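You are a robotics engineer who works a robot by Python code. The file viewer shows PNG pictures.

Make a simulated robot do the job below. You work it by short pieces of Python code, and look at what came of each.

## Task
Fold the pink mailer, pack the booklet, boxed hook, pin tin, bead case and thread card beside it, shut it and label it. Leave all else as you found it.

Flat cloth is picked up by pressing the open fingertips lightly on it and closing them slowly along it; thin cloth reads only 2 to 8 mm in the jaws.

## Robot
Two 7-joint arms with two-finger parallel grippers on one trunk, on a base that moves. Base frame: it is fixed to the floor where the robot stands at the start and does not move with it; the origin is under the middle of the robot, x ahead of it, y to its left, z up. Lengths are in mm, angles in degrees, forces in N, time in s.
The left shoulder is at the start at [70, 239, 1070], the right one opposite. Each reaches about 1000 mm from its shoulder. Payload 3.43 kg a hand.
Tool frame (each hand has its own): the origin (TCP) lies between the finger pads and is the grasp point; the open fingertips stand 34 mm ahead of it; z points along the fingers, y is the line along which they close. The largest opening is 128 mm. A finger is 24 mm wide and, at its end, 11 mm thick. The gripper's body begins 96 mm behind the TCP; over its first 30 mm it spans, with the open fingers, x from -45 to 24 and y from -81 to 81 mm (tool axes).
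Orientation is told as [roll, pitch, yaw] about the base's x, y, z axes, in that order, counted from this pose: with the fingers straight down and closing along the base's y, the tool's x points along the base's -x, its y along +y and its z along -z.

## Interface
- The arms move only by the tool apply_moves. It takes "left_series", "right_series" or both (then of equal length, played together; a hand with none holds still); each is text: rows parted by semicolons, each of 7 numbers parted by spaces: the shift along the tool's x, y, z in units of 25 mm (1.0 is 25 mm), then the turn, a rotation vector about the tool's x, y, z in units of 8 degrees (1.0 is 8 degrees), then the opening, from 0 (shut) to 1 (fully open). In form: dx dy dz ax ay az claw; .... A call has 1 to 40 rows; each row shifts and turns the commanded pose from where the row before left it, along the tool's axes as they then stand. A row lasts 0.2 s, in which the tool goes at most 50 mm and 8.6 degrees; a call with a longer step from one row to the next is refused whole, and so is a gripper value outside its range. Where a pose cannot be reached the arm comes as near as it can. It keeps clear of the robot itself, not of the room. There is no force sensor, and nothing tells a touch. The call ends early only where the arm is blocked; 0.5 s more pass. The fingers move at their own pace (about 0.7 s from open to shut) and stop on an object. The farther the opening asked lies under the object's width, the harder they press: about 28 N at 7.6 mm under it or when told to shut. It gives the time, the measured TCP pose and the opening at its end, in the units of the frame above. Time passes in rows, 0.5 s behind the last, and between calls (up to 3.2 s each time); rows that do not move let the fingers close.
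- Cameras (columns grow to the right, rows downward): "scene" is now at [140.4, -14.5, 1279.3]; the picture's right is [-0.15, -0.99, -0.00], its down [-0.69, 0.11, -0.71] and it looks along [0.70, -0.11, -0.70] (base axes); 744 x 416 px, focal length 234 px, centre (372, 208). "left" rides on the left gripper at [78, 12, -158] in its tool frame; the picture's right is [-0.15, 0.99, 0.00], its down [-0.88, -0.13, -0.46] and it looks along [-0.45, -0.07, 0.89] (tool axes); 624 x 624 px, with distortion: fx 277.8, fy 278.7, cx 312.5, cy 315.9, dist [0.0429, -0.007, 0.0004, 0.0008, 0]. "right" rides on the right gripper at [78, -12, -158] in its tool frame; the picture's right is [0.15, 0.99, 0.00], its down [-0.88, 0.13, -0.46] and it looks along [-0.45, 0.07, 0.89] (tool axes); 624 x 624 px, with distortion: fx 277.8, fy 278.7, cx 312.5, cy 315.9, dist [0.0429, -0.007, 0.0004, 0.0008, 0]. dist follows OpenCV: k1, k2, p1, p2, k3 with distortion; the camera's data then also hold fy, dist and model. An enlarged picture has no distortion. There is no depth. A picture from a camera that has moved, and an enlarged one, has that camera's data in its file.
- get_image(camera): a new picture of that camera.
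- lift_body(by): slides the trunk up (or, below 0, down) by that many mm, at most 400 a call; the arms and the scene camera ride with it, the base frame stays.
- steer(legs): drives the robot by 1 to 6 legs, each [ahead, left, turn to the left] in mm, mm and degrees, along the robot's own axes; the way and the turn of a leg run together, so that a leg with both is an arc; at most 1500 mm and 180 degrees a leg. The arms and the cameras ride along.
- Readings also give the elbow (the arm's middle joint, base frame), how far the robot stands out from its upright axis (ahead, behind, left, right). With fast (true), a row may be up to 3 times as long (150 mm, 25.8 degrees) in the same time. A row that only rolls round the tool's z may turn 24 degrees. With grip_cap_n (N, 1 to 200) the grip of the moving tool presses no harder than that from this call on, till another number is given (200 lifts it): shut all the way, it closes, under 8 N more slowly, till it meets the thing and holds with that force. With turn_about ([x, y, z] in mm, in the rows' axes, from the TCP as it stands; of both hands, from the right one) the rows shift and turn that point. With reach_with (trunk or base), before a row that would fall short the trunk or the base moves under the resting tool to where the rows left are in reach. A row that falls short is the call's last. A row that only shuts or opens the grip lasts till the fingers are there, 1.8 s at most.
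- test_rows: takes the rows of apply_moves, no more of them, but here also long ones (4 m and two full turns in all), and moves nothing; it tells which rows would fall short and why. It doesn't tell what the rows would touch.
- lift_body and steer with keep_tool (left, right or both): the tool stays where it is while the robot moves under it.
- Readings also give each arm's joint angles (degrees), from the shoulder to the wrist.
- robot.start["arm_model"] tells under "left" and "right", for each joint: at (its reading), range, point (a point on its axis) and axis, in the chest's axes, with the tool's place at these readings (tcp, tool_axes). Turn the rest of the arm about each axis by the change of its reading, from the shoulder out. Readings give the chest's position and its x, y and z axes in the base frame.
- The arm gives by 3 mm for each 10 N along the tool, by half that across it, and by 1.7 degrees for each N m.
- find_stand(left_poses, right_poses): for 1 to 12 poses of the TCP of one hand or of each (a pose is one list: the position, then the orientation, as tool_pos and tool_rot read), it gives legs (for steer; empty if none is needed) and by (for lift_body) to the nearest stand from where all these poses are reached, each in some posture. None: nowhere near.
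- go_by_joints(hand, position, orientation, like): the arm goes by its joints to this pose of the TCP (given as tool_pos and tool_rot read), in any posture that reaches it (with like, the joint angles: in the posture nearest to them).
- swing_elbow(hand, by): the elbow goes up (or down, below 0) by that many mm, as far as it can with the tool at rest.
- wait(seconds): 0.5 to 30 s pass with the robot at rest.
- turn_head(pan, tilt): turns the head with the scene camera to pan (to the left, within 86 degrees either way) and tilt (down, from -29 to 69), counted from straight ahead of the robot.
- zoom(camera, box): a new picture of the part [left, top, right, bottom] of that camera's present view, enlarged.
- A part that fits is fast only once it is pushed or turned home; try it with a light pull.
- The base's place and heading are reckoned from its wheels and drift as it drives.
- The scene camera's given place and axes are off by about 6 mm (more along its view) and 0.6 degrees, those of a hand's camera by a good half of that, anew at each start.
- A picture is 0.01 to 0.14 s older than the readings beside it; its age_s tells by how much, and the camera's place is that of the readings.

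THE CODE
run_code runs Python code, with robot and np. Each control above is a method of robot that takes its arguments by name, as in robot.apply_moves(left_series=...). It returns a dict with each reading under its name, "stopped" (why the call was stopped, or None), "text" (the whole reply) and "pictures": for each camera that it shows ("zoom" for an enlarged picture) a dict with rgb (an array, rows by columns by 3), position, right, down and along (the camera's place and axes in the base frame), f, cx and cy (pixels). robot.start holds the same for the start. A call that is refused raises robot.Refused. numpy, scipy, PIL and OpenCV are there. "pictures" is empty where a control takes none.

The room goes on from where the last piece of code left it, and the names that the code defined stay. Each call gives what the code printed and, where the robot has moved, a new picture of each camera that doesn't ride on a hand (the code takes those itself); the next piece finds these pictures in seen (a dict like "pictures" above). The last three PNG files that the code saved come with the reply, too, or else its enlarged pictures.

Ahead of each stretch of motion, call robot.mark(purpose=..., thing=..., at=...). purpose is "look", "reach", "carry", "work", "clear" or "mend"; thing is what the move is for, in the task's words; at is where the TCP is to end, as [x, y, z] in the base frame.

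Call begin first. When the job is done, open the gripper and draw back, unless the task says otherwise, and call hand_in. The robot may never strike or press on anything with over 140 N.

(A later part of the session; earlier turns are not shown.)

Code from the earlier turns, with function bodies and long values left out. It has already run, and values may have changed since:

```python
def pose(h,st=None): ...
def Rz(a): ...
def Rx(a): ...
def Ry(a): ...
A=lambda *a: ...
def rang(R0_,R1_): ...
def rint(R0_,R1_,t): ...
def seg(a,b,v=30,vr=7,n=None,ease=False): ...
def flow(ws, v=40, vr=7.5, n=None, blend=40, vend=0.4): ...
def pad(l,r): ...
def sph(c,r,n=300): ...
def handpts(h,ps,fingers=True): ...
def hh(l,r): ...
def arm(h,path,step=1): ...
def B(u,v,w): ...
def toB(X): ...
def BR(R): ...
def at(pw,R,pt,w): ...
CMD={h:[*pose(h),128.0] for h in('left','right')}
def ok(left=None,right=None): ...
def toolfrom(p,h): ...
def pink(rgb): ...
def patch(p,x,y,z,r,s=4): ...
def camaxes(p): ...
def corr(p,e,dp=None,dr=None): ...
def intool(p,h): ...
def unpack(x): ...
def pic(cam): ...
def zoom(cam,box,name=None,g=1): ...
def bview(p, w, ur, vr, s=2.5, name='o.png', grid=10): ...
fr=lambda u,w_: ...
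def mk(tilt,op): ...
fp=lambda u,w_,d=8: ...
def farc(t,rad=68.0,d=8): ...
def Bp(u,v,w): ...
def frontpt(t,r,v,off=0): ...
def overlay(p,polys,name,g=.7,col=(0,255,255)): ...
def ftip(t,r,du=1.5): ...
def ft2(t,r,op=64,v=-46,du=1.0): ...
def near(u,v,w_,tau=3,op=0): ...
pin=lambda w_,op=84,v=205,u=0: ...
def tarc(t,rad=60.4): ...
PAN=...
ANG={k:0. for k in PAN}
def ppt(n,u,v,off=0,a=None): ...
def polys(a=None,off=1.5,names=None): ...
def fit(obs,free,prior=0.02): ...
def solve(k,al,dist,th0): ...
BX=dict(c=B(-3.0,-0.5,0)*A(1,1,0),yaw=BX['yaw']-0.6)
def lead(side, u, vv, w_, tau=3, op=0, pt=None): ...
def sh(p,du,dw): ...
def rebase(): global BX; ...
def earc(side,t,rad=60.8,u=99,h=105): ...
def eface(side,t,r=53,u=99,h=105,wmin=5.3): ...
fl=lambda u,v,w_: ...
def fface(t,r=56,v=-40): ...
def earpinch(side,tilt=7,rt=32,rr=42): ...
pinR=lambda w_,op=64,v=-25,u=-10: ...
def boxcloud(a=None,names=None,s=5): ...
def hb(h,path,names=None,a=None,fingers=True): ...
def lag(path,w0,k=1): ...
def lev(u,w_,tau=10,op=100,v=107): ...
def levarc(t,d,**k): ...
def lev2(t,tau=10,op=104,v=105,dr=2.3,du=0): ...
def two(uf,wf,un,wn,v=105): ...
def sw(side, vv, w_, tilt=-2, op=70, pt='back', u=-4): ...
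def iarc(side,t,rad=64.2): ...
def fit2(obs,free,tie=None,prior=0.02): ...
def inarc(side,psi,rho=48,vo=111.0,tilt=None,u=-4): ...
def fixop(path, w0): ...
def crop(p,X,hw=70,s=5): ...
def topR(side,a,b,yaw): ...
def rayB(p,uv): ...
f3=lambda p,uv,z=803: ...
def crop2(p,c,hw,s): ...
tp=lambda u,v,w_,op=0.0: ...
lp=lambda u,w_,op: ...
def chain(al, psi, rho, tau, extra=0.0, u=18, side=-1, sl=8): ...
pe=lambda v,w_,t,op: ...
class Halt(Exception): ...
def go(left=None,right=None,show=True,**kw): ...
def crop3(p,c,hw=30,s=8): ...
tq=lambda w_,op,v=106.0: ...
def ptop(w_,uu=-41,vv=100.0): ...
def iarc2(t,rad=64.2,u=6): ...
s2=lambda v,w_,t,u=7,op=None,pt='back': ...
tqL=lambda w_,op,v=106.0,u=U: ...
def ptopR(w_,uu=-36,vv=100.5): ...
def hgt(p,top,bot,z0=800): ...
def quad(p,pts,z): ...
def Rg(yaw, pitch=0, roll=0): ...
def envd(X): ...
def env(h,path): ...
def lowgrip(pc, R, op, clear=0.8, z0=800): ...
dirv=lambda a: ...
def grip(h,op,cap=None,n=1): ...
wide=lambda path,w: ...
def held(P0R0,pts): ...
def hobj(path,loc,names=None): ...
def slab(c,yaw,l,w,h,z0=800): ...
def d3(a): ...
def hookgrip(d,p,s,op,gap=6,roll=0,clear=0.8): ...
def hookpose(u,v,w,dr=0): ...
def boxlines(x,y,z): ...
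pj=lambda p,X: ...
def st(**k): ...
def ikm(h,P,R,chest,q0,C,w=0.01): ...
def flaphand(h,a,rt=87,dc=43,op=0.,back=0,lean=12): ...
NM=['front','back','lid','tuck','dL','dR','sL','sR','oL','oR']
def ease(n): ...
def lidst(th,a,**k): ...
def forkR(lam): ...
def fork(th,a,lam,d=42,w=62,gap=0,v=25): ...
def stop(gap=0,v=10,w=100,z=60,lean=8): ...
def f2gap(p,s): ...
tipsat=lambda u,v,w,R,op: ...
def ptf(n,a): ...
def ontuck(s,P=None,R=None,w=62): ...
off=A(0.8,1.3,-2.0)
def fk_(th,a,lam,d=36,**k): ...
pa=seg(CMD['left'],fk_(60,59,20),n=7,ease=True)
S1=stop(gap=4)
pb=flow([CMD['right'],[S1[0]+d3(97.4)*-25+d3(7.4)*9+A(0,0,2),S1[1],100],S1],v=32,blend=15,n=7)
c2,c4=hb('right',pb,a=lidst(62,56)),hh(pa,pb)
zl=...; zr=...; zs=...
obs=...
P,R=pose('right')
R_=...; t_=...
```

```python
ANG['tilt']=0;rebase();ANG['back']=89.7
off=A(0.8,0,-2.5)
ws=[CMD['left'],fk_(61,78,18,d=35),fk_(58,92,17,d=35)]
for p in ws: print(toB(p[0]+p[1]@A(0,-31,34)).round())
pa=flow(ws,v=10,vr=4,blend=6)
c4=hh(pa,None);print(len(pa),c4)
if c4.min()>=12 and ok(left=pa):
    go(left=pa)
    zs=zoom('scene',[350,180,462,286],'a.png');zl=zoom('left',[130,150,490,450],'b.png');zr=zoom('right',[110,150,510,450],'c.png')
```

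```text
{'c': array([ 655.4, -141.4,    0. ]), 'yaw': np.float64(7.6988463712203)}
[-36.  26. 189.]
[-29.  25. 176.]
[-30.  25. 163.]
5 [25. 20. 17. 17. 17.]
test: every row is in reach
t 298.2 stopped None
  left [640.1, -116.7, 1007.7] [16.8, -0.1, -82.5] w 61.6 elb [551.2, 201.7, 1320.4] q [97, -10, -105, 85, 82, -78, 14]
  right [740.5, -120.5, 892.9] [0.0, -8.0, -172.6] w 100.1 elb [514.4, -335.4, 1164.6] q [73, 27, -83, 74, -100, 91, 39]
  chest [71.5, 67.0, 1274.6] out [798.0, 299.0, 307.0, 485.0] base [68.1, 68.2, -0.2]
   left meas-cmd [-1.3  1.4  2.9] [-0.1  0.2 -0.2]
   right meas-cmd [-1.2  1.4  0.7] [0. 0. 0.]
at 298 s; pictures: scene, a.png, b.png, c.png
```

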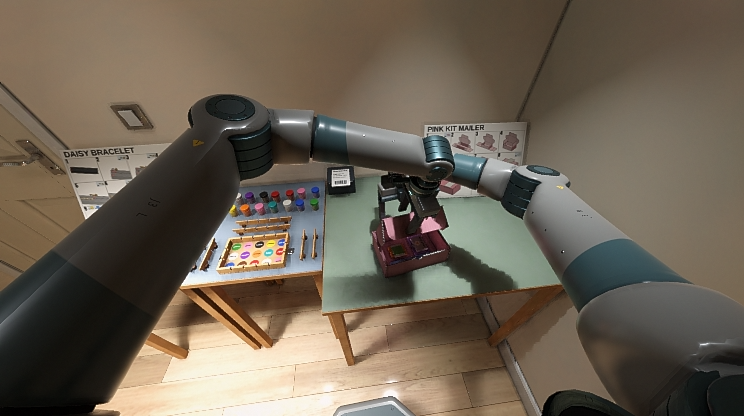

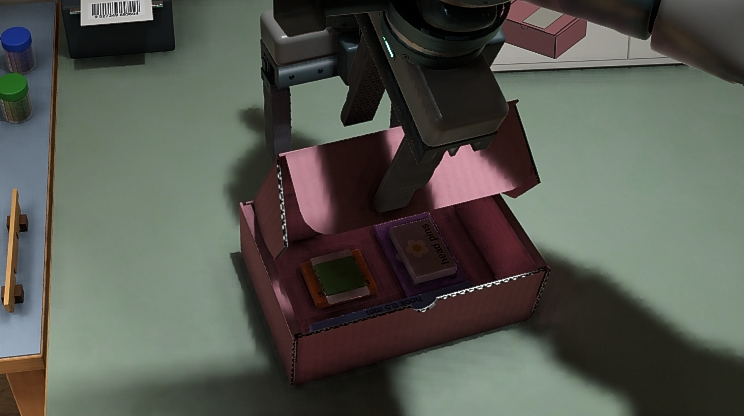

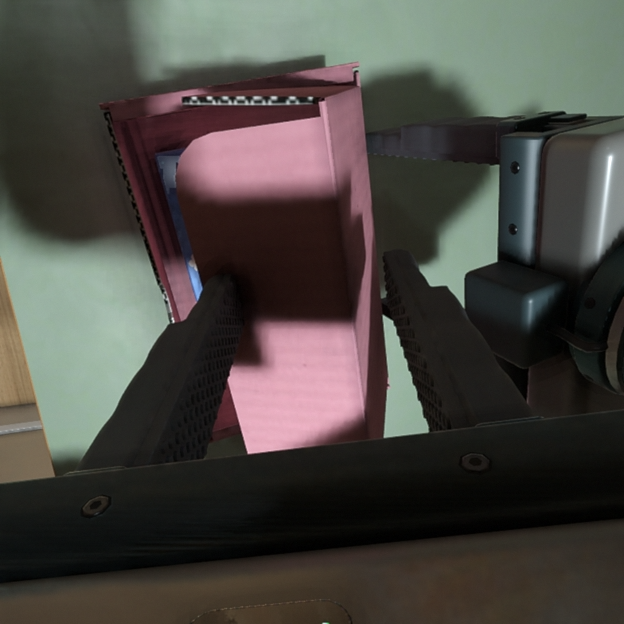

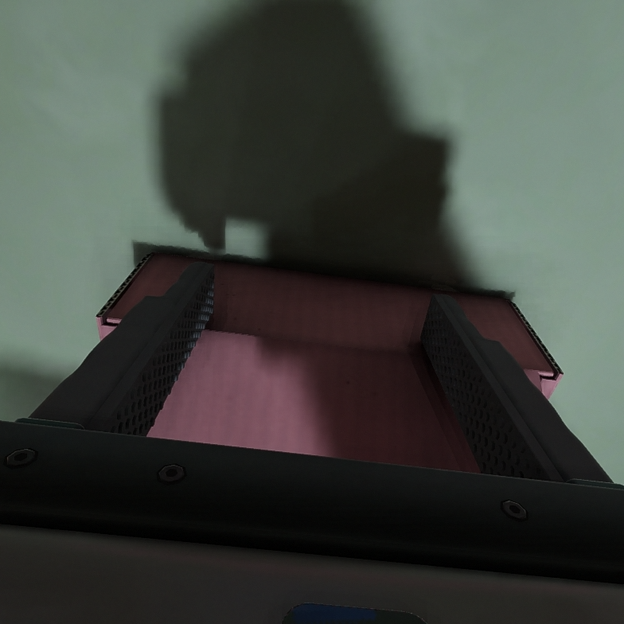

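```python
ANG.update(tilt=1,lid=27,tuck=95)
obs=[(zl,'front',-139.3,105,0,(108,112)),(zl,'lid',272,96.5,-1.5,(325,99)),(zl,'lid',138.5,96.5,-1.5,(360,85)),(zl,'dL',243,158.5,0,(183,101)),(zl,'tuck',314,92,-1.5,(207,135)),
(zr,'back',138.5,105,-1.5,(98,316)),(zr,'back',138.5,-105,-1.5,(559,375)),(zr,'back',68.7,-105,-1.5,(509,299)),(zr,'back',68.7,105,-1.5,(151,254)),
(zs,'front',-139.3,105,0,(296,337)),(zs,'front',-139.3,-105,0,(546,269)),(zs,'front',-68.7,105,-1.5,(293,384)),(zs,'lid',272,96.5,-1.5,(277,154)),(zs,'lid',272,-96.5,-1.5,(517,100)),(zs,'dL',243,158.5,0,(286,246)),(zs,'dR',243,-158.5,0,(539,181)),(zs,'tuck',336,70,-1.5,(328,234))]
fit(obs,['du','dv','dyaw','tilt','back','lid','tuck','dL','dR'])
overlay(zs,polys(names=NM,off=-1.5),'a.png');overlay(zl,polys(names=NM,off=-1.5),'b.png')
z3=zoom('scene',[405,205,455,250],'c.png')
print(ontuck(st()))
P,R=pose('right');R_,t_=ptf('back',st());print('stop gaps',[round(-(R_.T@(toB(P+R@A(-11,y,34))-t_))[2]-1.5,1) for y in(-55,55)])
```

```text
{'du': np.float64(0.1), 'dv': np.float64(0.1), 'dyaw': np.float64(-0.2), 'tilt': np.float64(1.7), 'back': np.float64(89.0), 'lid': np.float64(26.4), 'tuck': np.float64(98.8), 'dL': np.float64(84.2), 'dR': np.float64(82.7)} res [3.4 1.3 1.8 1.9 2.8 1.8 0.7 1.  2.8 0.5 2.1 0.7 1.2 1.8 0.9 1.5 5.8]
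[(np.float64(47.6), np.float64(-1.1)), (np.float64(51.7), np.float64(5.6))]
stop gaps [np.float64(2.0), np.float64(1.9)]
at 298 s; pictures: a.png, b.png, c.png
```

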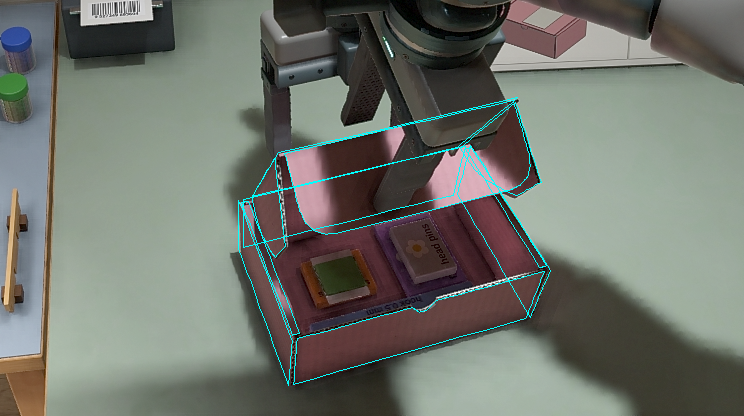

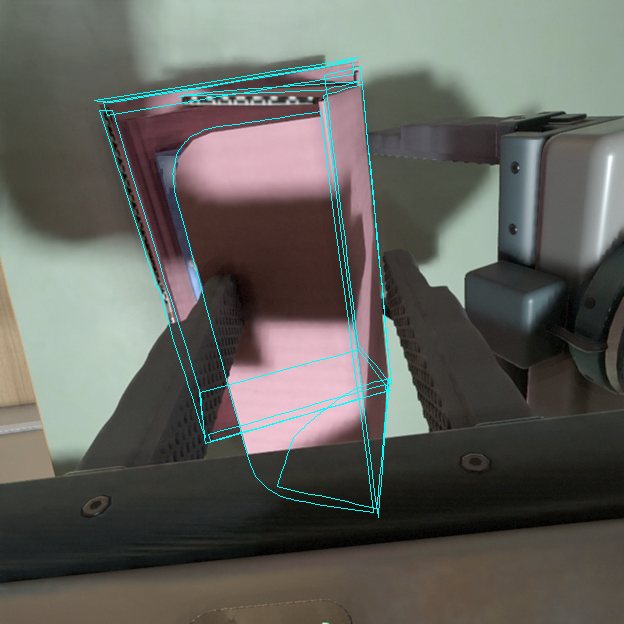

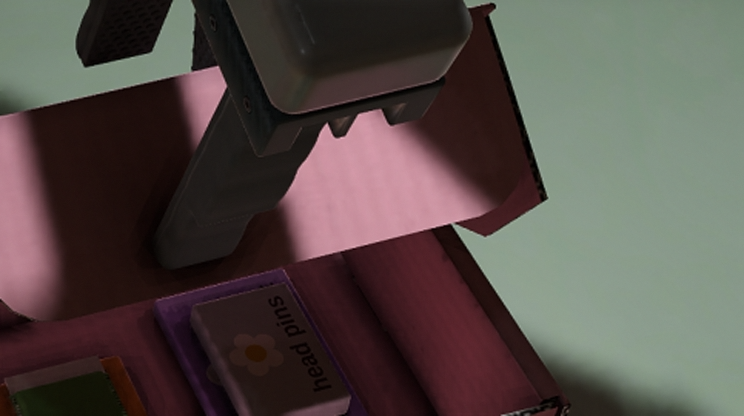

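```python
ANG['tilt']=0;rebase();ANG['back']=89.7
def lidpt(th,r,d,v):
    return ppt('lid',138.5+r,v,d,lidst(th,50))
RHO=35
def rfork(th,vA=-94,back=0,r=104,d=33,w=85):
    R=Rg(BX['yaw']-180,0,RHO);return at(lidpt(th,r,d,vA),R,(0,w/2,34+back),w)
def lpush(th,vA=94,back=0,r=102,d=35,w=62,pitch=22):
    R=Rg(BX['yaw']-90,pitch,-17);return at(lidpt(th,r,d,vA),R,(-11,-w/2-5,34+back),w)
for th in(67,60,52,46,40):
    s=lidst(th,50);s.update(dL=97,dR=97);p=rfork(th);l=lpush(th)
    Bt=toB(p[0]+p[1]@A(0,-42.5,34))
    top=max((X[2] for X in map(toB,boxcloud(s,['lid','tuck'],3)) if abs(X[0]-Bt[0])<12))+1.5
    print(th,'B',Bt.round(),'gap',round(Bt[2]-top,1),'A',toB(p[0]+p[1]@A(0,42.5,34)).round(),'walls',hb('right',[p],['sR','oR','front'],s),hb('left',[l],['sL','oL','front'],s),'left-lid',hb('left',[l],['lid','tuck'],s),'hh',hh([l],[p]))
l0,r0=CMD['left'],CMD['right']
lp=lpush(67,vA=116,back=8);rp=rfork(67,vA=-100,back=26)
wl=[l0,fk_(64,75,18,d=46),fk_(67,50,19,d=45,gap=4),[fk_(67,50,19,d=40,gap=20,v=75)[0],rint(forkR(19),lp[1],0.5),62],[lp[0]+d3(97.5)*14+A(0,0,45),lp[1],62],lp]
wr=[r0,tipsat(100,-45,68,r0[1],100),tipsat(100,-125,135,rint(r0[1],rp[1],0.5),92),[rp[0]+d3(7.5)*45+d3(97.5)*-12+A(0,0,10),rp[1],85],rp]
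pa=flow(wl,v=24,vr=6,blend=15);pb=flow(wr,v=34,vr=7,blend=30,n=len(pa));pa=flow(wl,v=24,vr=6,blend=15,n=len(pb))
pb=fixop(pb,100)
for p in pb[-3:]:p[2]=85.
sf=lidst(67,50);sf.update(dL=81,dR=81)
print(len(pa),len(pb),hb('left',pa,a=sf),hb('right',pb,a=sf),hh(pa,pb),env('right',pb),[round(p[2]) for p in pb],sep='\n')
ok(pa+[lpush(t) for t in(67,58,49,40)],pb+[rfork(t) for t in(67,58,49,40)])
```

```text
{'c': array([ 655.5, -141.2,    0. ]), 'yaw': np.float64(7.48568288604974)}
67 B [ -2. -24. 203.] gap -1.1 A [ -2. -94. 154.] walls [75.] [69.] left-lid [20.] hh [122.]
60 B [-12. -24. 194.] gap 1.1 A [-12. -94. 145.] walls [66.] [60.] left-lid [19.] hh [122.]
52 B [-21. -24. 182.] gap 3.4 A [-21. -94. 133.] walls [54.] [48.] left-lid [18.] hh [122.]
46 B [-27. -24. 172.] gap 3.1 A [-27. -94. 123.] walls [44.] [38.] left-lid [18.] hh [122.]
40 B [-32. -24. 162.] gap 3.0 A [-32. -94. 113.] walls [34.] [28.] left-lid [16.] hh [122.]
12
12
[ 1.  2.  1.  8. 13. 12. 10. 17. 33. 31. 19. 14.]
[ 6. 13. 17. 27. 37. 44. 44. 39. 34. 27. 19. 16.]
[ 23.  31.  30.  46.  94. 147. 173. 176. 185. 180. 173. 170.]
{'rwall': 260, 'bwall': 199, 'table': 58, 'board': 137, 'disp': 213, 'label': 202}
[100, 100, 100, 100, 95, 95, 91, 91, 86, 85, 85, 85]
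test: every row is in reach
at 298 s; pictures: scene
```

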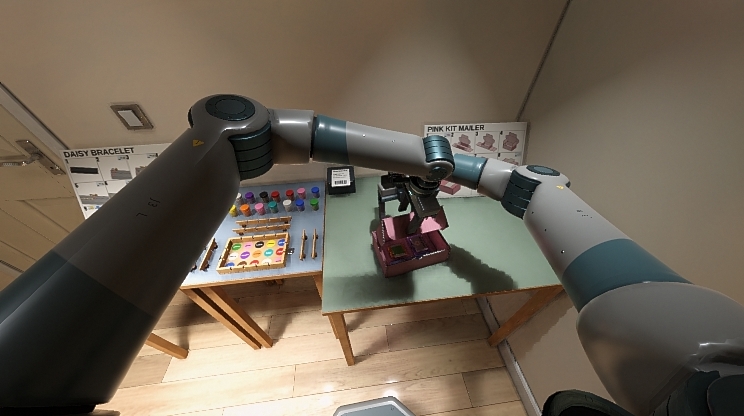

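```python
robot.mark(purpose='mend',thing='pink mailer dust flaps',at=[float(x) for x in rfork(40)[0]])
go(pa,pb)
zs=zoom('scene',[350,180,462,286],'a.png');zl=zoom('left',[130,130,490,450],'b.png');zr=zoom('right',[110,130,510,450],'c.png')
```

```text
t 301.3 stopped None
  left [654.3, 6.2, 996.8] [17.2, -21.9, -82.6] w 62.2 elb [550.7, 410.3, 1284.3] q [92, 18, -104, 111, 63, -61, 23]
  right [667.1, -240.9, 1026.5] [-35.1, 0.3, -172.6] w 85.2 elb [371.6, -517.7, 1185.2] q [66, 58, -62, 92, -70, 83, 23]
  chest [71.3, 68.1, 1274.9] out [713.0, 299.0, 410.0, 669.0] base [68.1, 68.3, -0.2]
   left meas-cmd [-1.3  1.   2.4] [ 0.1 -0.2 -0. ]
   right meas-cmd [ 0.5 -0.7 -1.2] [ 0.1 -0.3 -0.1]
at 301 s; pictures: scene, a.png, b.png, c.png
```

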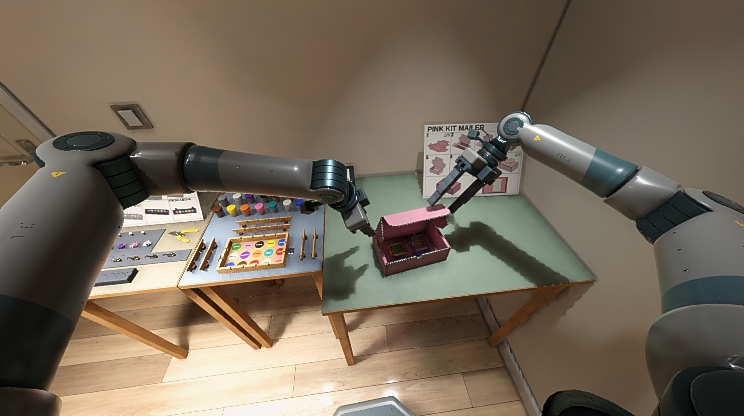

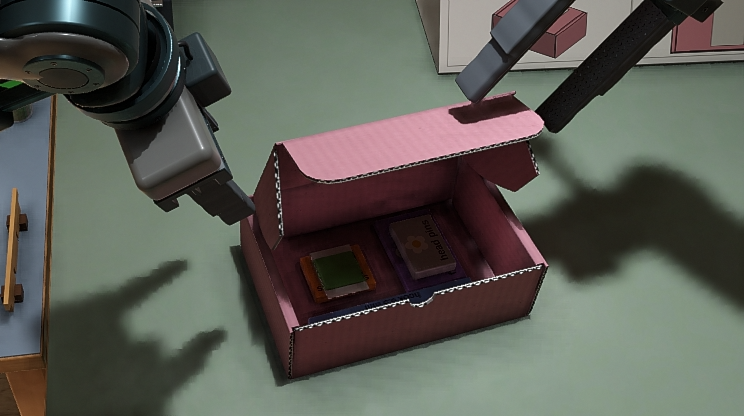

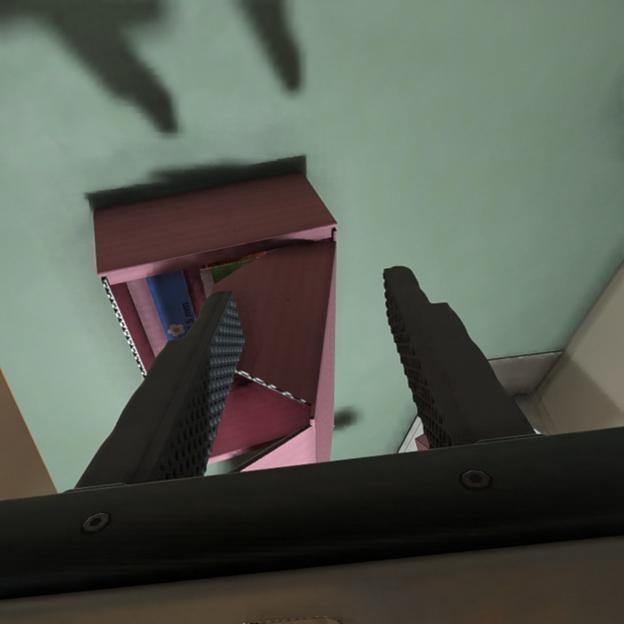

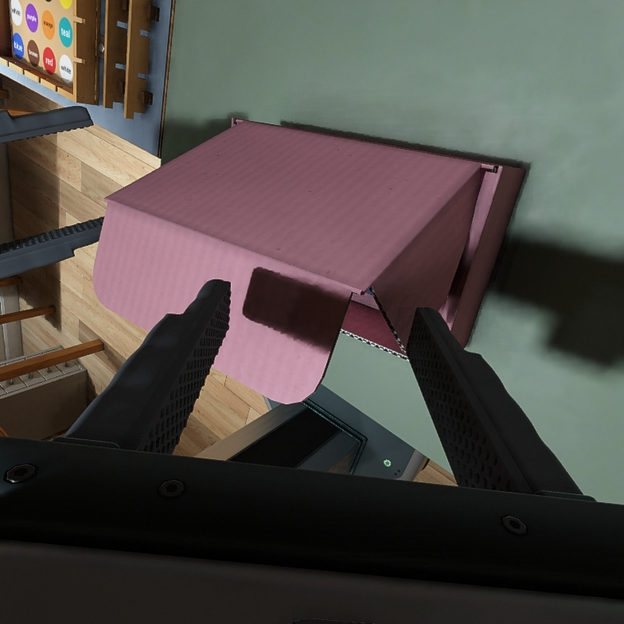

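```python
ANG.update(tilt=0,lid=24,tuck=50)
obs=[(zl,'front',-139.3,105,0,(105,279)),(zl,'lid',272,96.5,-1.5,(316,419)),(zl,'lid',138.5,96.5,-1.5,(335,240)),(zl,'dL',264.5,96.5,0,(311,405)),(zl,'oL',-70,179,-1.5,(97,274)),(zl,'oL',70,179,-1.5,(337,224)),
(zr,'lid',272,96.5,-1.5,(105,199)),(zr,'lid',272,-96.5,-1.5,(363,293)),(zr,'lid',138.5,-96.5,-1.5,(481,164)),(zr,'lid',138.5,96.5,-1.5,(243,122)),(zr,'tuck',336,-70,-1.5,(277,402)),
(zs,'front',-139.3,105,0,(293,329)),(zs,'front',-139.3,-105,0,(544,267)),(zs,'front',-68.7,105,-1.5,(290,379)),(zs,'lid',272,96.5,-1.5,(274,144)),(zs,'lid',272,-96.5,-1.5,(514,92)),(zs,'dL',243,158.5,0,(281,236)),(zs,'dR',243,-158.5,0,(538,174)),(zs,'tuck',336,70,0,(334,181))]
fit(obs,['du','dv','dyaw','back','lid','tuck','dL','dR'])
overlay(zs,polys(names=NM,off=-1.5),'a.png');overlay(zl,polys(names=NM,off=-1.5),'b.png');overlay(zr,polys(names=NM,off=-1.5),'c.png')
```

```text
{'du': np.float64(2.4), 'dv': np.float64(-1.0), 'dyaw': np.float64(-0.7), 'back': np.float64(91.6), 'lid': np.float64(22.5), 'tuck': np.float64(48.3), 'dL': np.float64(81.6), 'dR': np.float64(82.1)} res [0.8 0.9 0.3 1.7 0.7 1.5 1.7 1.3 1.2 1.7 2.5 1.2 2.1 2.  1.1 0.1 1.7 2.6 5.1]
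at 301 s; pictures: a.png, b.png, c.png
```

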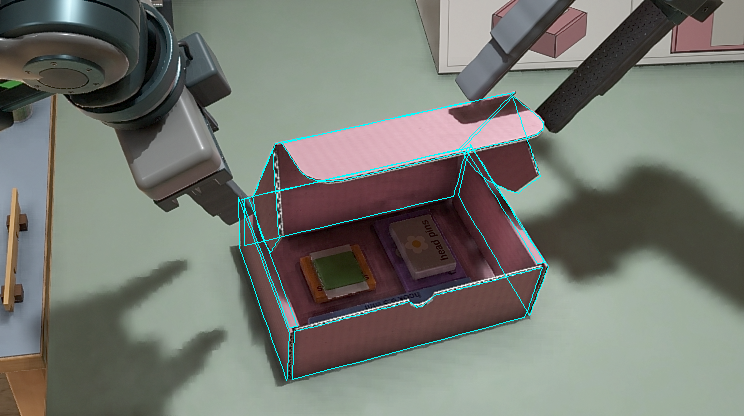

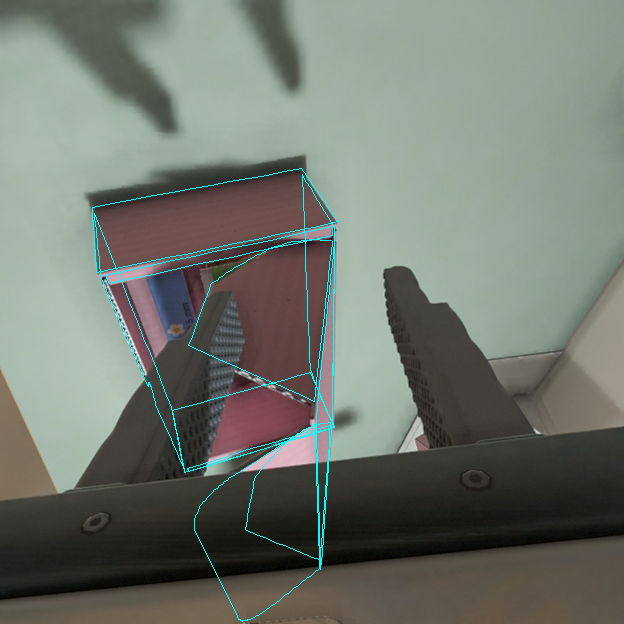

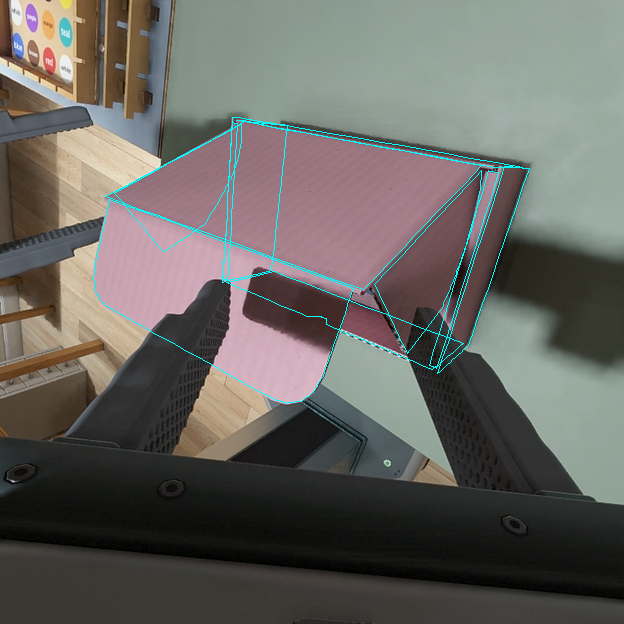

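```python
rebase()
oL=A(1.2,-1,-2.2);oR=A(-0.5,0.5,0.5)
def L_(*a,**k): p=lpush(*a,**k);p[0]=p[0]+oL;return p
def R_f(*a,**k): p=rfork(*a,**k);p[0]=p[0]+oR;return p
ths=[65,62,57,52,47,43,40]
pa=[L_(66,vA=112,back=4),L_(66,vA=105),L_(66,vA=99),L_(66,vA=94.5)]+[L_(t,vA=93.5) for t in ths]
pb=[R_f(66,vA=-103,back=15),R_f(66,vA=-102,back=7),R_f(66,vA=-98,back=3),R_f(66,vA=-94.5)]+[R_f(t,vA=-93.5) for t in ths]
print([np.linalg.norm(b[0]-a[0]).round() for a,b in zip([CMD['left']]+pa,pa)],[np.linalg.norm(b[0]-a[0]).round() for a,b in zip([CMD['right']]+pb,pb)])
if ok(pa,pb):
    go(pa[:7],pb[:7])
    zs=zoom('scene',[350,180,462,286],'a.png');zl=zoom('left',[130,130,490,450],'b.png');zr=zoom('right',[110,130,510,450],'c.png')
```

```text
{'c': array([ 658. , -141.9,    0. ]), 'yaw': np.float64(6.74354863866723)}
[np.float64(11.0), np.float64(9.0), np.float64(6.0), np.float64(5.0), np.float64(2.0), np.float64(6.0), np.float64(9.0), np.float64(9.0), np.float64(9.0), np.float64(8.0), np.float64(6.0)] [np.float64(11.0), np.float64(9.0), np.float64(7.0), np.float64(6.0), np.float64(2.0), np.float64(6.0), np.float64(10.0), np.float64(10.0), np.float64(10.0), np.float64(8.0), np.float64(6.0)]
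test: every row is in reach
t 303.2 stopped None
  left [649.9, -22.2, 974.2] [17.0, -22.0, -83.2] w 62.2 elb [558.6, 383.9, 1266.4] q [90, 14, -104, 108, 61, -60, 24]
  right [647.1, -222.2, 994.2] [-35.0, 0.2, -173.0] w 85.4 elb [363.5, -520.8, 1174.3] q [62, 58, -63, 97, -73, 78, 25]
  chest [71.0, 67.8, 1274.9] out [693.0, 299.0, 379.0, 673.0] base [68.1, 68.2, -0.2]
   left meas-cmd [-1.5  0.9  2.9] [-0.  -0.   0.1]
   right meas-cmd [-2.1 -1.1  1. ] [ 0.  -0.2  0.3]
at 303 s; pictures: scene, a.png, b.png, c.png
```

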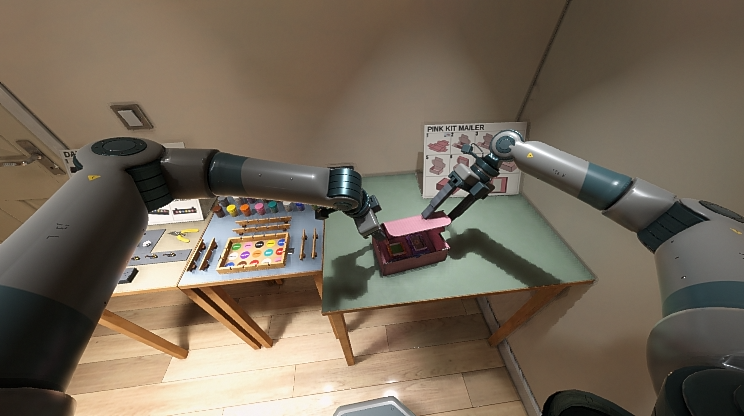

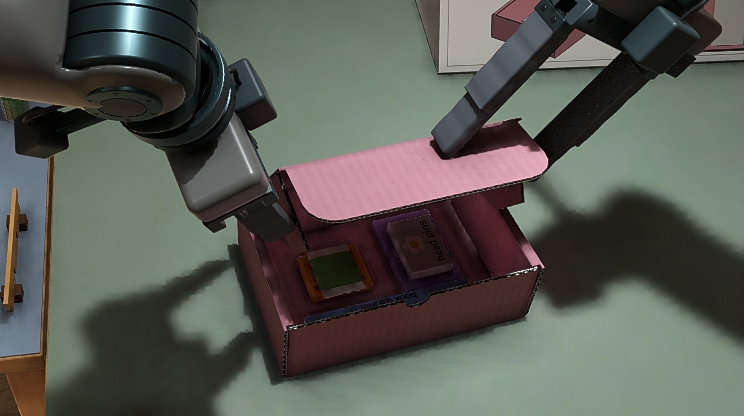

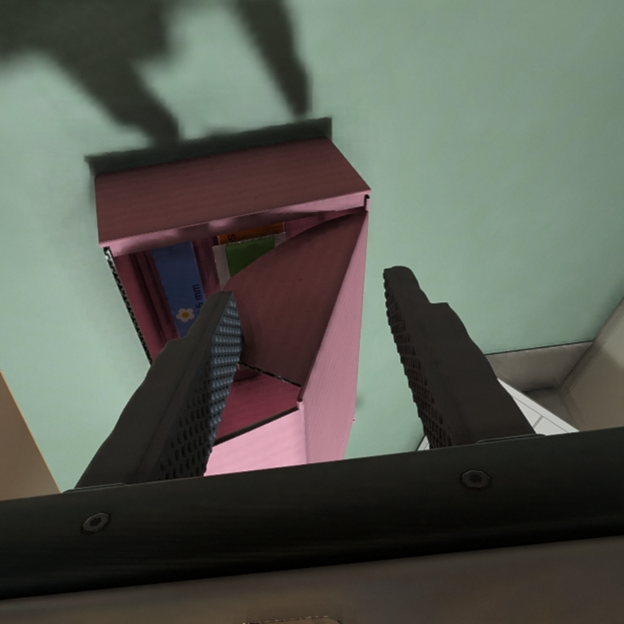

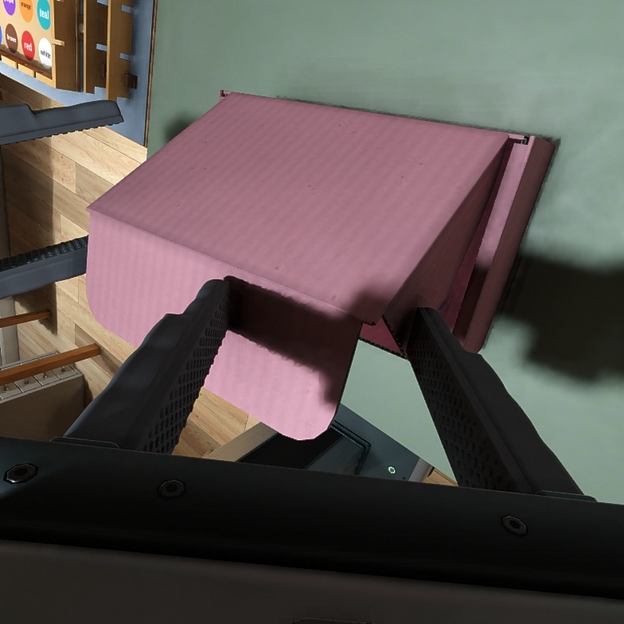

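```python
oL=A(1.4,-1,-3.5);oR=A(0.8,0.8,-0.3)
ths=[53,48,44,40,38]
pa=[L_(t,vA=94) for t in ths];pb=[R_f(t,vA=-94) for t in ths]
go(pa,pb)
zs=zoom('scene',[350,190,462,290],'a.png');zl=zoom('left',[130,130,490,450],'b.png');zr=zoom('right',[110,130,510,450],'c.png')
```

```text
t 304.8 stopped None
  left [633.1, -21.5, 940.1] [17.0, -22.0, -83.2] w 62.2 elb [556.7, 381.4, 1241.4] q [87, 14, -106, 109, 56, -60, 27]
  right [630.8, -225.0, 961.3] [-35.4, 0.4, -172.8] w 86.0 elb [348.9, -523.9, 1161.3] q [59, 60, -64, 98, -74, 75, 23]
  chest [70.1, 68.5, 1274.9] out [677.0, 299.0, 379.0, 678.0] base [68.1, 68.3, -0.2]
   left meas-cmd [-1.6  3.1  1.3] [-0.  -0.   0.1]
   right meas-cmd [-2.  -1.6  0.1] [ 0.4 -0.3  0.5]
at 305 s; pictures: scene, a.png, b.png, c.png
```

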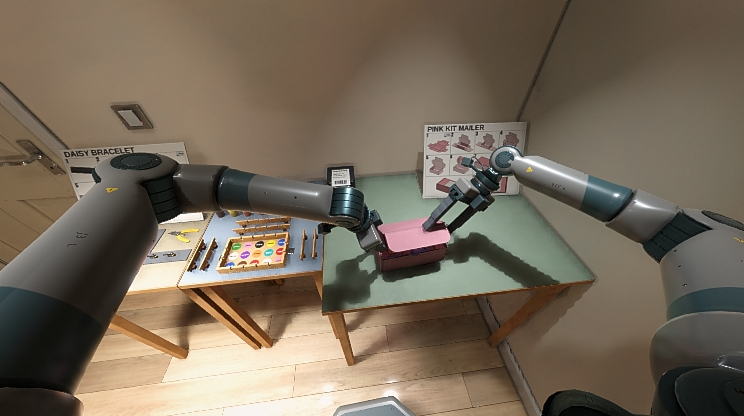

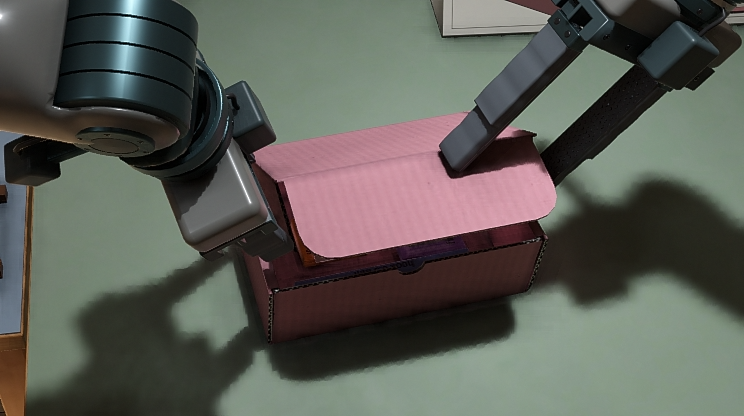

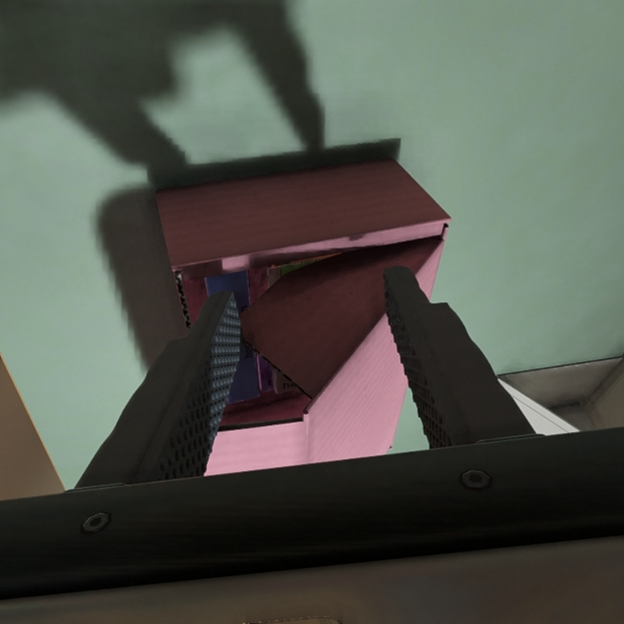

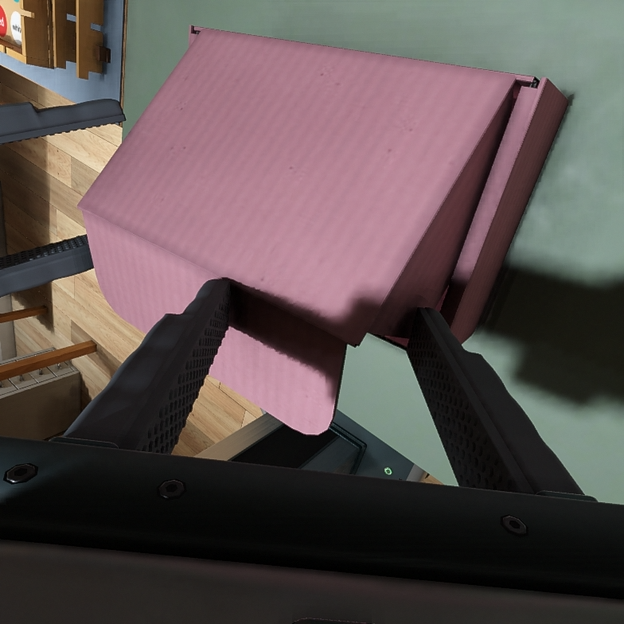

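```python
def ptf(n,a):
    par,hg,_=PAN[n]
    if par is None:
        Rt=Ry(-a.get('tilt',0));p0=A(-70,0,0);t=p0+Rt@(A(0,0,1.5)-p0)
        Rr=Rx(a.get('roll',0));p1=A(0,-109,0);t=p1+Rr@(t-p1)
        return Rz(a['dyaw'])@Rr@Rt,A(a['du'],a['dv'],0)+Rz(a['dyaw'])@t
    Rp,tp_=ptf(par,a);k,c_,sg=hg
    Rj=Ry(sg*a[n]) if k=='u' else Rx(sg*a[n]);p0=A(c_,0,0) if k=='u' else A(0,c_,0)
    return Rp@Rj,Rp@(p0-Rj@p0)+tp_
ANG.update(tilt=0,roll=0,lid=50,tuck=52,dL=95,dR=95)
obs=[(zl,'front',-139.3,105,0,(177,272)),(zl,'lid',272,96.5,-1.5,(307,413)),(zl,'lid',138.5,96.5,-1.5,(446,236)),(zl,'dL',264.5,96.5,0,(313,400)),(zl,'oL',-70,179,-1.5,(170,266)),(zl,'oL',70,179,-1.5,(451,218)),(zl,'oL',-70,108,-1.5,(155,191)),(zl,'oL',70,108,-1.5,(395,159)),(zl,'dL',243,158.5,0,(238,331)),
(zr,'lid',272,96.5,-1.5,(79,205)),(zr,'lid',272,-96.5,-1.5,(360,344)),(zr,'lid',138.5,-96.5,-1.5,(516,77)),(zr,'lid',138.5,96.5,-1.5,(203,29)),(zr,'tuck',336,-70,-1.5,(303,434)),(zr,'dR',243,-158.5,0,(408,352)),
(zs,'front',-139.3,105,0,(273,291)),(zs,'front',-139.3,-105,0,(545,237)),(zs,'front',-68.7,105,-1.5,(271,343)),(zs,'front',-68.7,-105,-1.5,(528,291)),(zs,'lid',272,96.5,-1.5,(276,180)),(zs,'lid',272,-96.5,-1.5,(537,134)),(zs,'tuck',336,70,0,(331,257))]
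fit(obs,['du','dv','dyaw','tilt','roll','back','lid','tuck','dL','dR'])
overlay(zs,polys(names=NM,off=-1.5),'a.png');overlay(zl,polys(names=NM,off=-1.5),'b.png');overlay(zr,polys(names=NM,off=-1.5),'c.png')
def inpan(n,h,pt):
    P,R=pose(h);R_,t_=ptf(n,st());return (R_.T@(toB(P+R@A(pt))-t_)).round(1)
print('L finger',inpan('dL','left',(-11,-36,34))-A(138.5,96.5,0),'R finger A',inpan('dR','right',(11,43,34))-A(138.5,-96.5,0),inpan('dR','right',(-11,43,34))-A(138.5,-96.5,0))
print('B',inpan('lid','right',(11,-43,34))-A(138.5,0,0),inpan('tuck','right',(-11,-43,34))-A(271.5,0,0))
```

```text
{'du': np.float64(10.2), 'dv': np.float64(1.2), 'dyaw': np.float64(-3.6), 'tilt': np.float64(0.6), 'roll': np.float64(-0.4), 'back': np.float64(91.5), 'lid': np.float64(48.5), 'tuck': np.float64(46.8), 'dL': np.float64(103.3), 'dR': np.float64(91.7)} res [1.4 0.8 3.6 0.8 1.2 1.1 1.2 0.9 4.6 1.1 2.2 0.6 1.2 8.  8.4 1.6 2.6 2.6 2.7 1.5 0.3 6.4]
L finger [111.6  48.9  -6.2] R finger A [ 96.8 -32.5  -3. ] [113.6 -46.5  -5. ]
B [132.8 -28.9  -2.8] [ 19.6 -30.5  -4.5]
at 305 s; pictures: a.png, b.png, c.png
```

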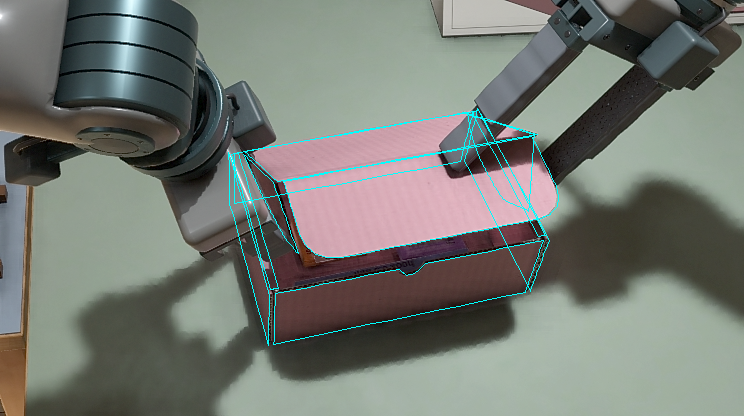

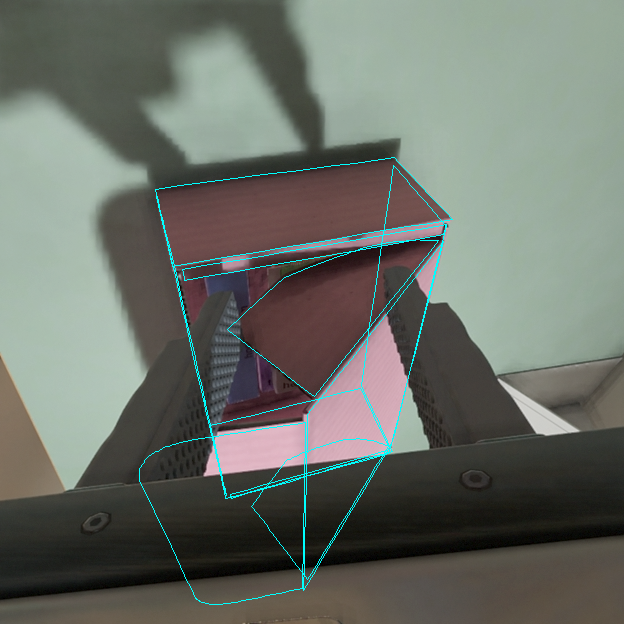

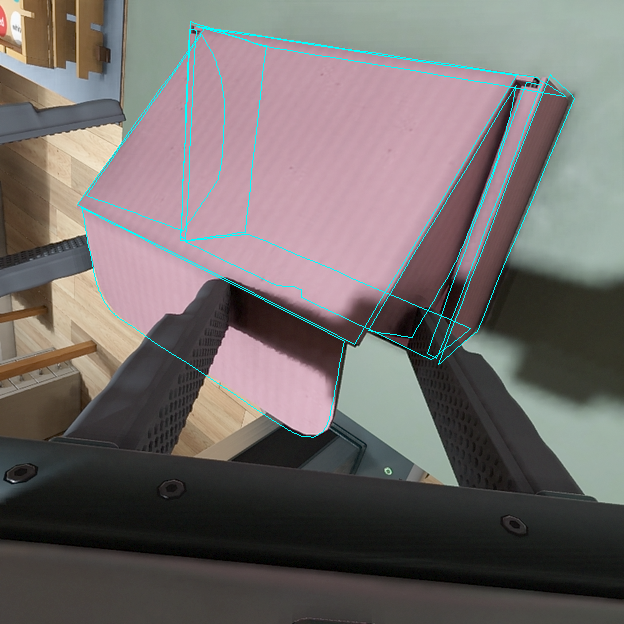

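```python
ANG.update(tilt=0,roll=0);rebase()
off=A(1.3,-1.5,-2.2)
VF=42
l0=CMD['left']
fp=fk_(41,48,12,d=38,gap=12,v=VF)
wl=[l0,[l0[0]+d3(93)*22+A(0,0,8),l0[1],62],[fk_(41,48,14,d=38,gap=22,v=115)[0],rint(l0[1],fp[1],0.5),62],fp]
pa=flow(wl,v=26,vr=6,blend=18)
sf=lidst(41,48)
c1,c4=hb('left',pa,a=sf),hh(pa,None);print(len(pa),c1,c4)
robot.mark(purpose='reach',thing='pink mailer tuck flap',at=[float(x) for x in fp[0]])
if c1[1:].min()>=8 and c4.min()>=25 and ok(left=pa):
    go(left=pa)
    zs=zoom('scene',[350,190,462,290],'a.png');zl=zoom('left',[130,130,490,450],'b.png');zr=zoom('right',[110,130,510,450],'c.png')
```

```text
{'c': array([ 668. , -139.5,    0. ]), 'yaw': np.float64(3.1034092200569146)}
9 [ 1. 11. 16.  6. 17. 17. 14. 12. 11.] [129. 135. 126. 119. 112.  95.  75.  58.  50.]
at 305 s; pictures: none, as the robot has not moved
```

```python
wl=[l0,[l0[0]+d3(93)*28+A(0,0,10),l0[1],62],[fk_(41,48,14,d=38,gap=22,v=128)[0],rint(l0[1],fp[1],0.4),62],fp]
pa=flow(wl,v=27,vr=6,blend=16)
c1,c4=hb('left',pa,a=sf),hh(pa,None);print(len(pa),c1,c4)
if c1[1:].min()>=8 and c4.min()>=25 and ok(left=pa):
    go(left=pa)
    zs=zoom('scene',[350,190,462,290],'a.png');zl=zoom('left',[130,130,490,450],'b.png');zr=zoom('right',[110,130,510,450],'c.png')
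```

```text
9 [ 1. 15. 23. 15. 22. 17. 13. 12. 11.] [129. 139. 134. 128. 120.  99.  77.  59.  50.]
test: every row is in reach
t 307.4 stopped None
  left [615.3, -100.9, 1009.6] [12.0, 0.1, -86.9] w 62.2 elb [555.6, 225.9, 1323.9] q [97, -6, -104, 90, 85, -78, 11]
  right [630.7, -225.0, 960.9] [-35.4, 0.3, -172.9] w 85.6 elb [352.0, -525.0, 1162.8] q [58, 60, -64, 98, -74, 74, 24]
  chest [70.2, 68.0, 1277.1] out [677.0, 299.0, 303.0, 678.0] base [68.1, 68.3, -0.2]
   left meas-cmd [-2.   0.9  4.3] [ 0.1  0.  -0. ]
   right meas-cmd [-2.1 -1.6 -0.3] [ 0.4 -0.2  0.4]
at 307 s; pictures: scene, a.png, b.png, c.png
```

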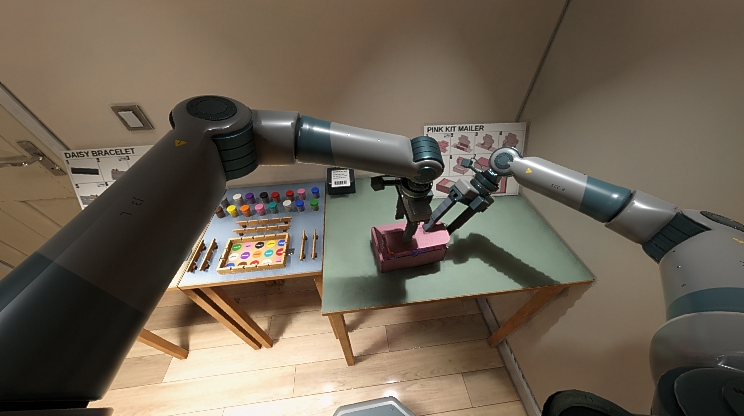

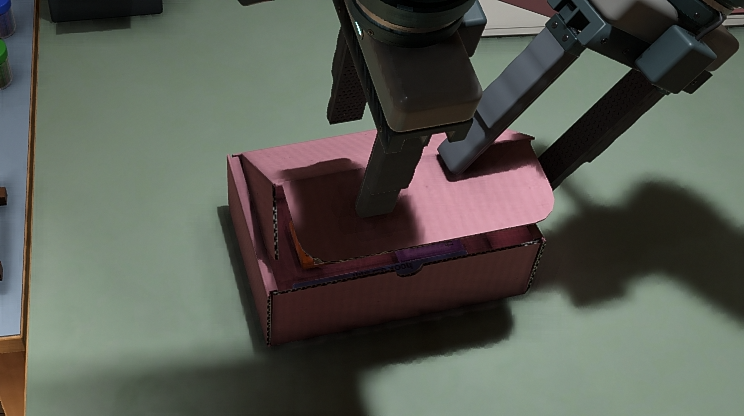

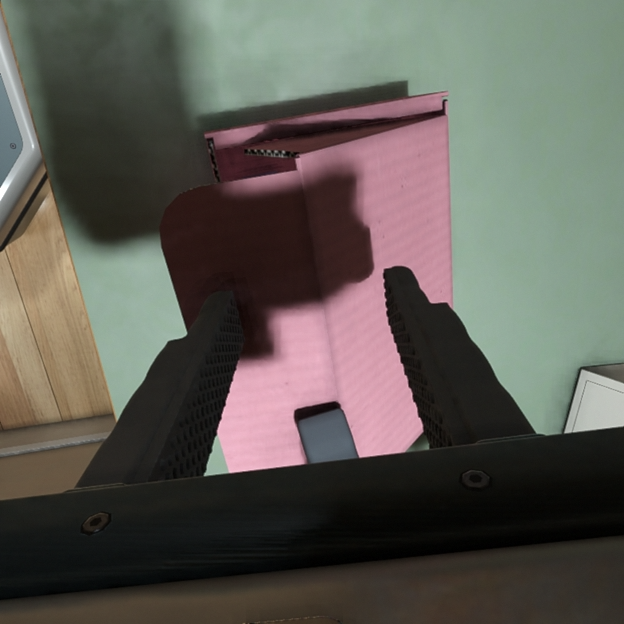

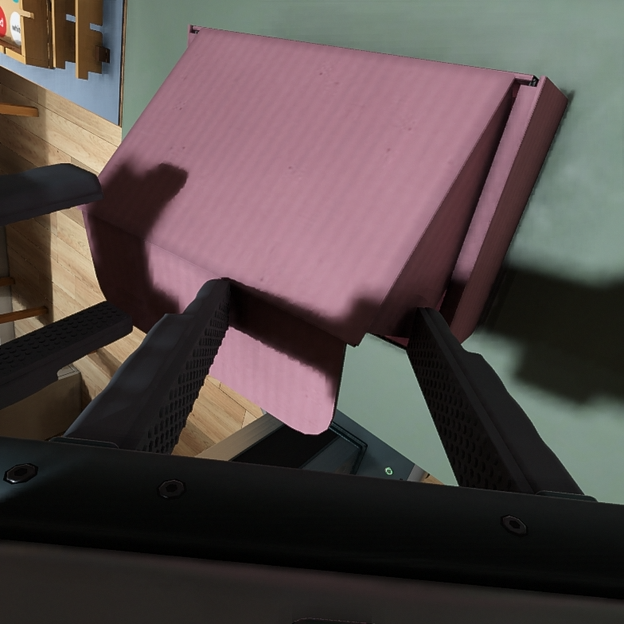

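```python
off=A(1.8,-1,-3.5)
fl=fk_(39,60,13,d=37,v=VF)
pa=seg(CMD['left'],fl,n=4,ease=True)
r0=CMD['right'];S1=stop(gap=7,v=14)
wr=[r0,[r0[0]-r0[1][:,2]*26+d3(93)*-5,r0[1],85],tipsat(75,-85,175,rint(r0[1],S1[1],0.45),92),tipsat(102,-5,95,S1[1],100),S1]
pb=fixop(flow(wr,v=36,vr=7,blend=28),85)
for p in pb[-4:]:p[2]=100.
pb=[r0]*4+pb
a,b=pad(pa,pb);sf=lidst(39,60)
c2,c4=hb('right',b,a=sf),hh(a,b);print(len(b),c2,c4,env('right',b))
robot.mark(purpose='work',thing='pink mailer lid and tuck flap',at=[float(x) for x in fl[0]])
if c2[6:-1].min()>=9 and c4.min()>=25 and ok(a,b):
    go(a,b)
    zs=zoom('scene',[350,190,462,290],'a.png');zl=zoom('left',[130,130,490,450],'b.png');zr=zoom('right',[110,150,510,450],'c.png')
```

```text
15 [ 2.  2.  2.  2.  8. 20. 26. 45. 64. 62. 50. 41. 29. 13.  8.] [51. 51. 51. 51. 58. 66. 66. 62. 55. 45. 48. 61. 70. 61. 53.] {'rwall': 267, 'bwall': 196, 'table': 57, 'board': 191, 'disp': 201, 'label': 193}
test: every row is in reach
t 310.8 stopped None
  left [617.1, -99.8, 981.6] [13.2, -0.3, -86.8] w 62.2 elb [555.4, 228.2, 1301.7] q [96, -7, -105, 90, 82, -76, 12]
  right [755.5, -121.1, 890.4] [0.1, -8.0, -176.7] w 100.1 elb [516.5, -327.0, 1158.8] q [73, 26, -81, 70, -100, 92, 40]
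  chest [71.1, 68.3, 1269.4] out [814.0, 299.0, 304.0, 477.0] base [68.1, 68.3, -0.2]
   left meas-cmd [-1.4  1.4  1.9] [-0.3 -0.2  0.1]
   right meas-cmd [-2.8 -0.5 -1.9] [-0.1 -0.   0.2]
at 311 s; pictures: scene, a.png, b.png, c.png
```

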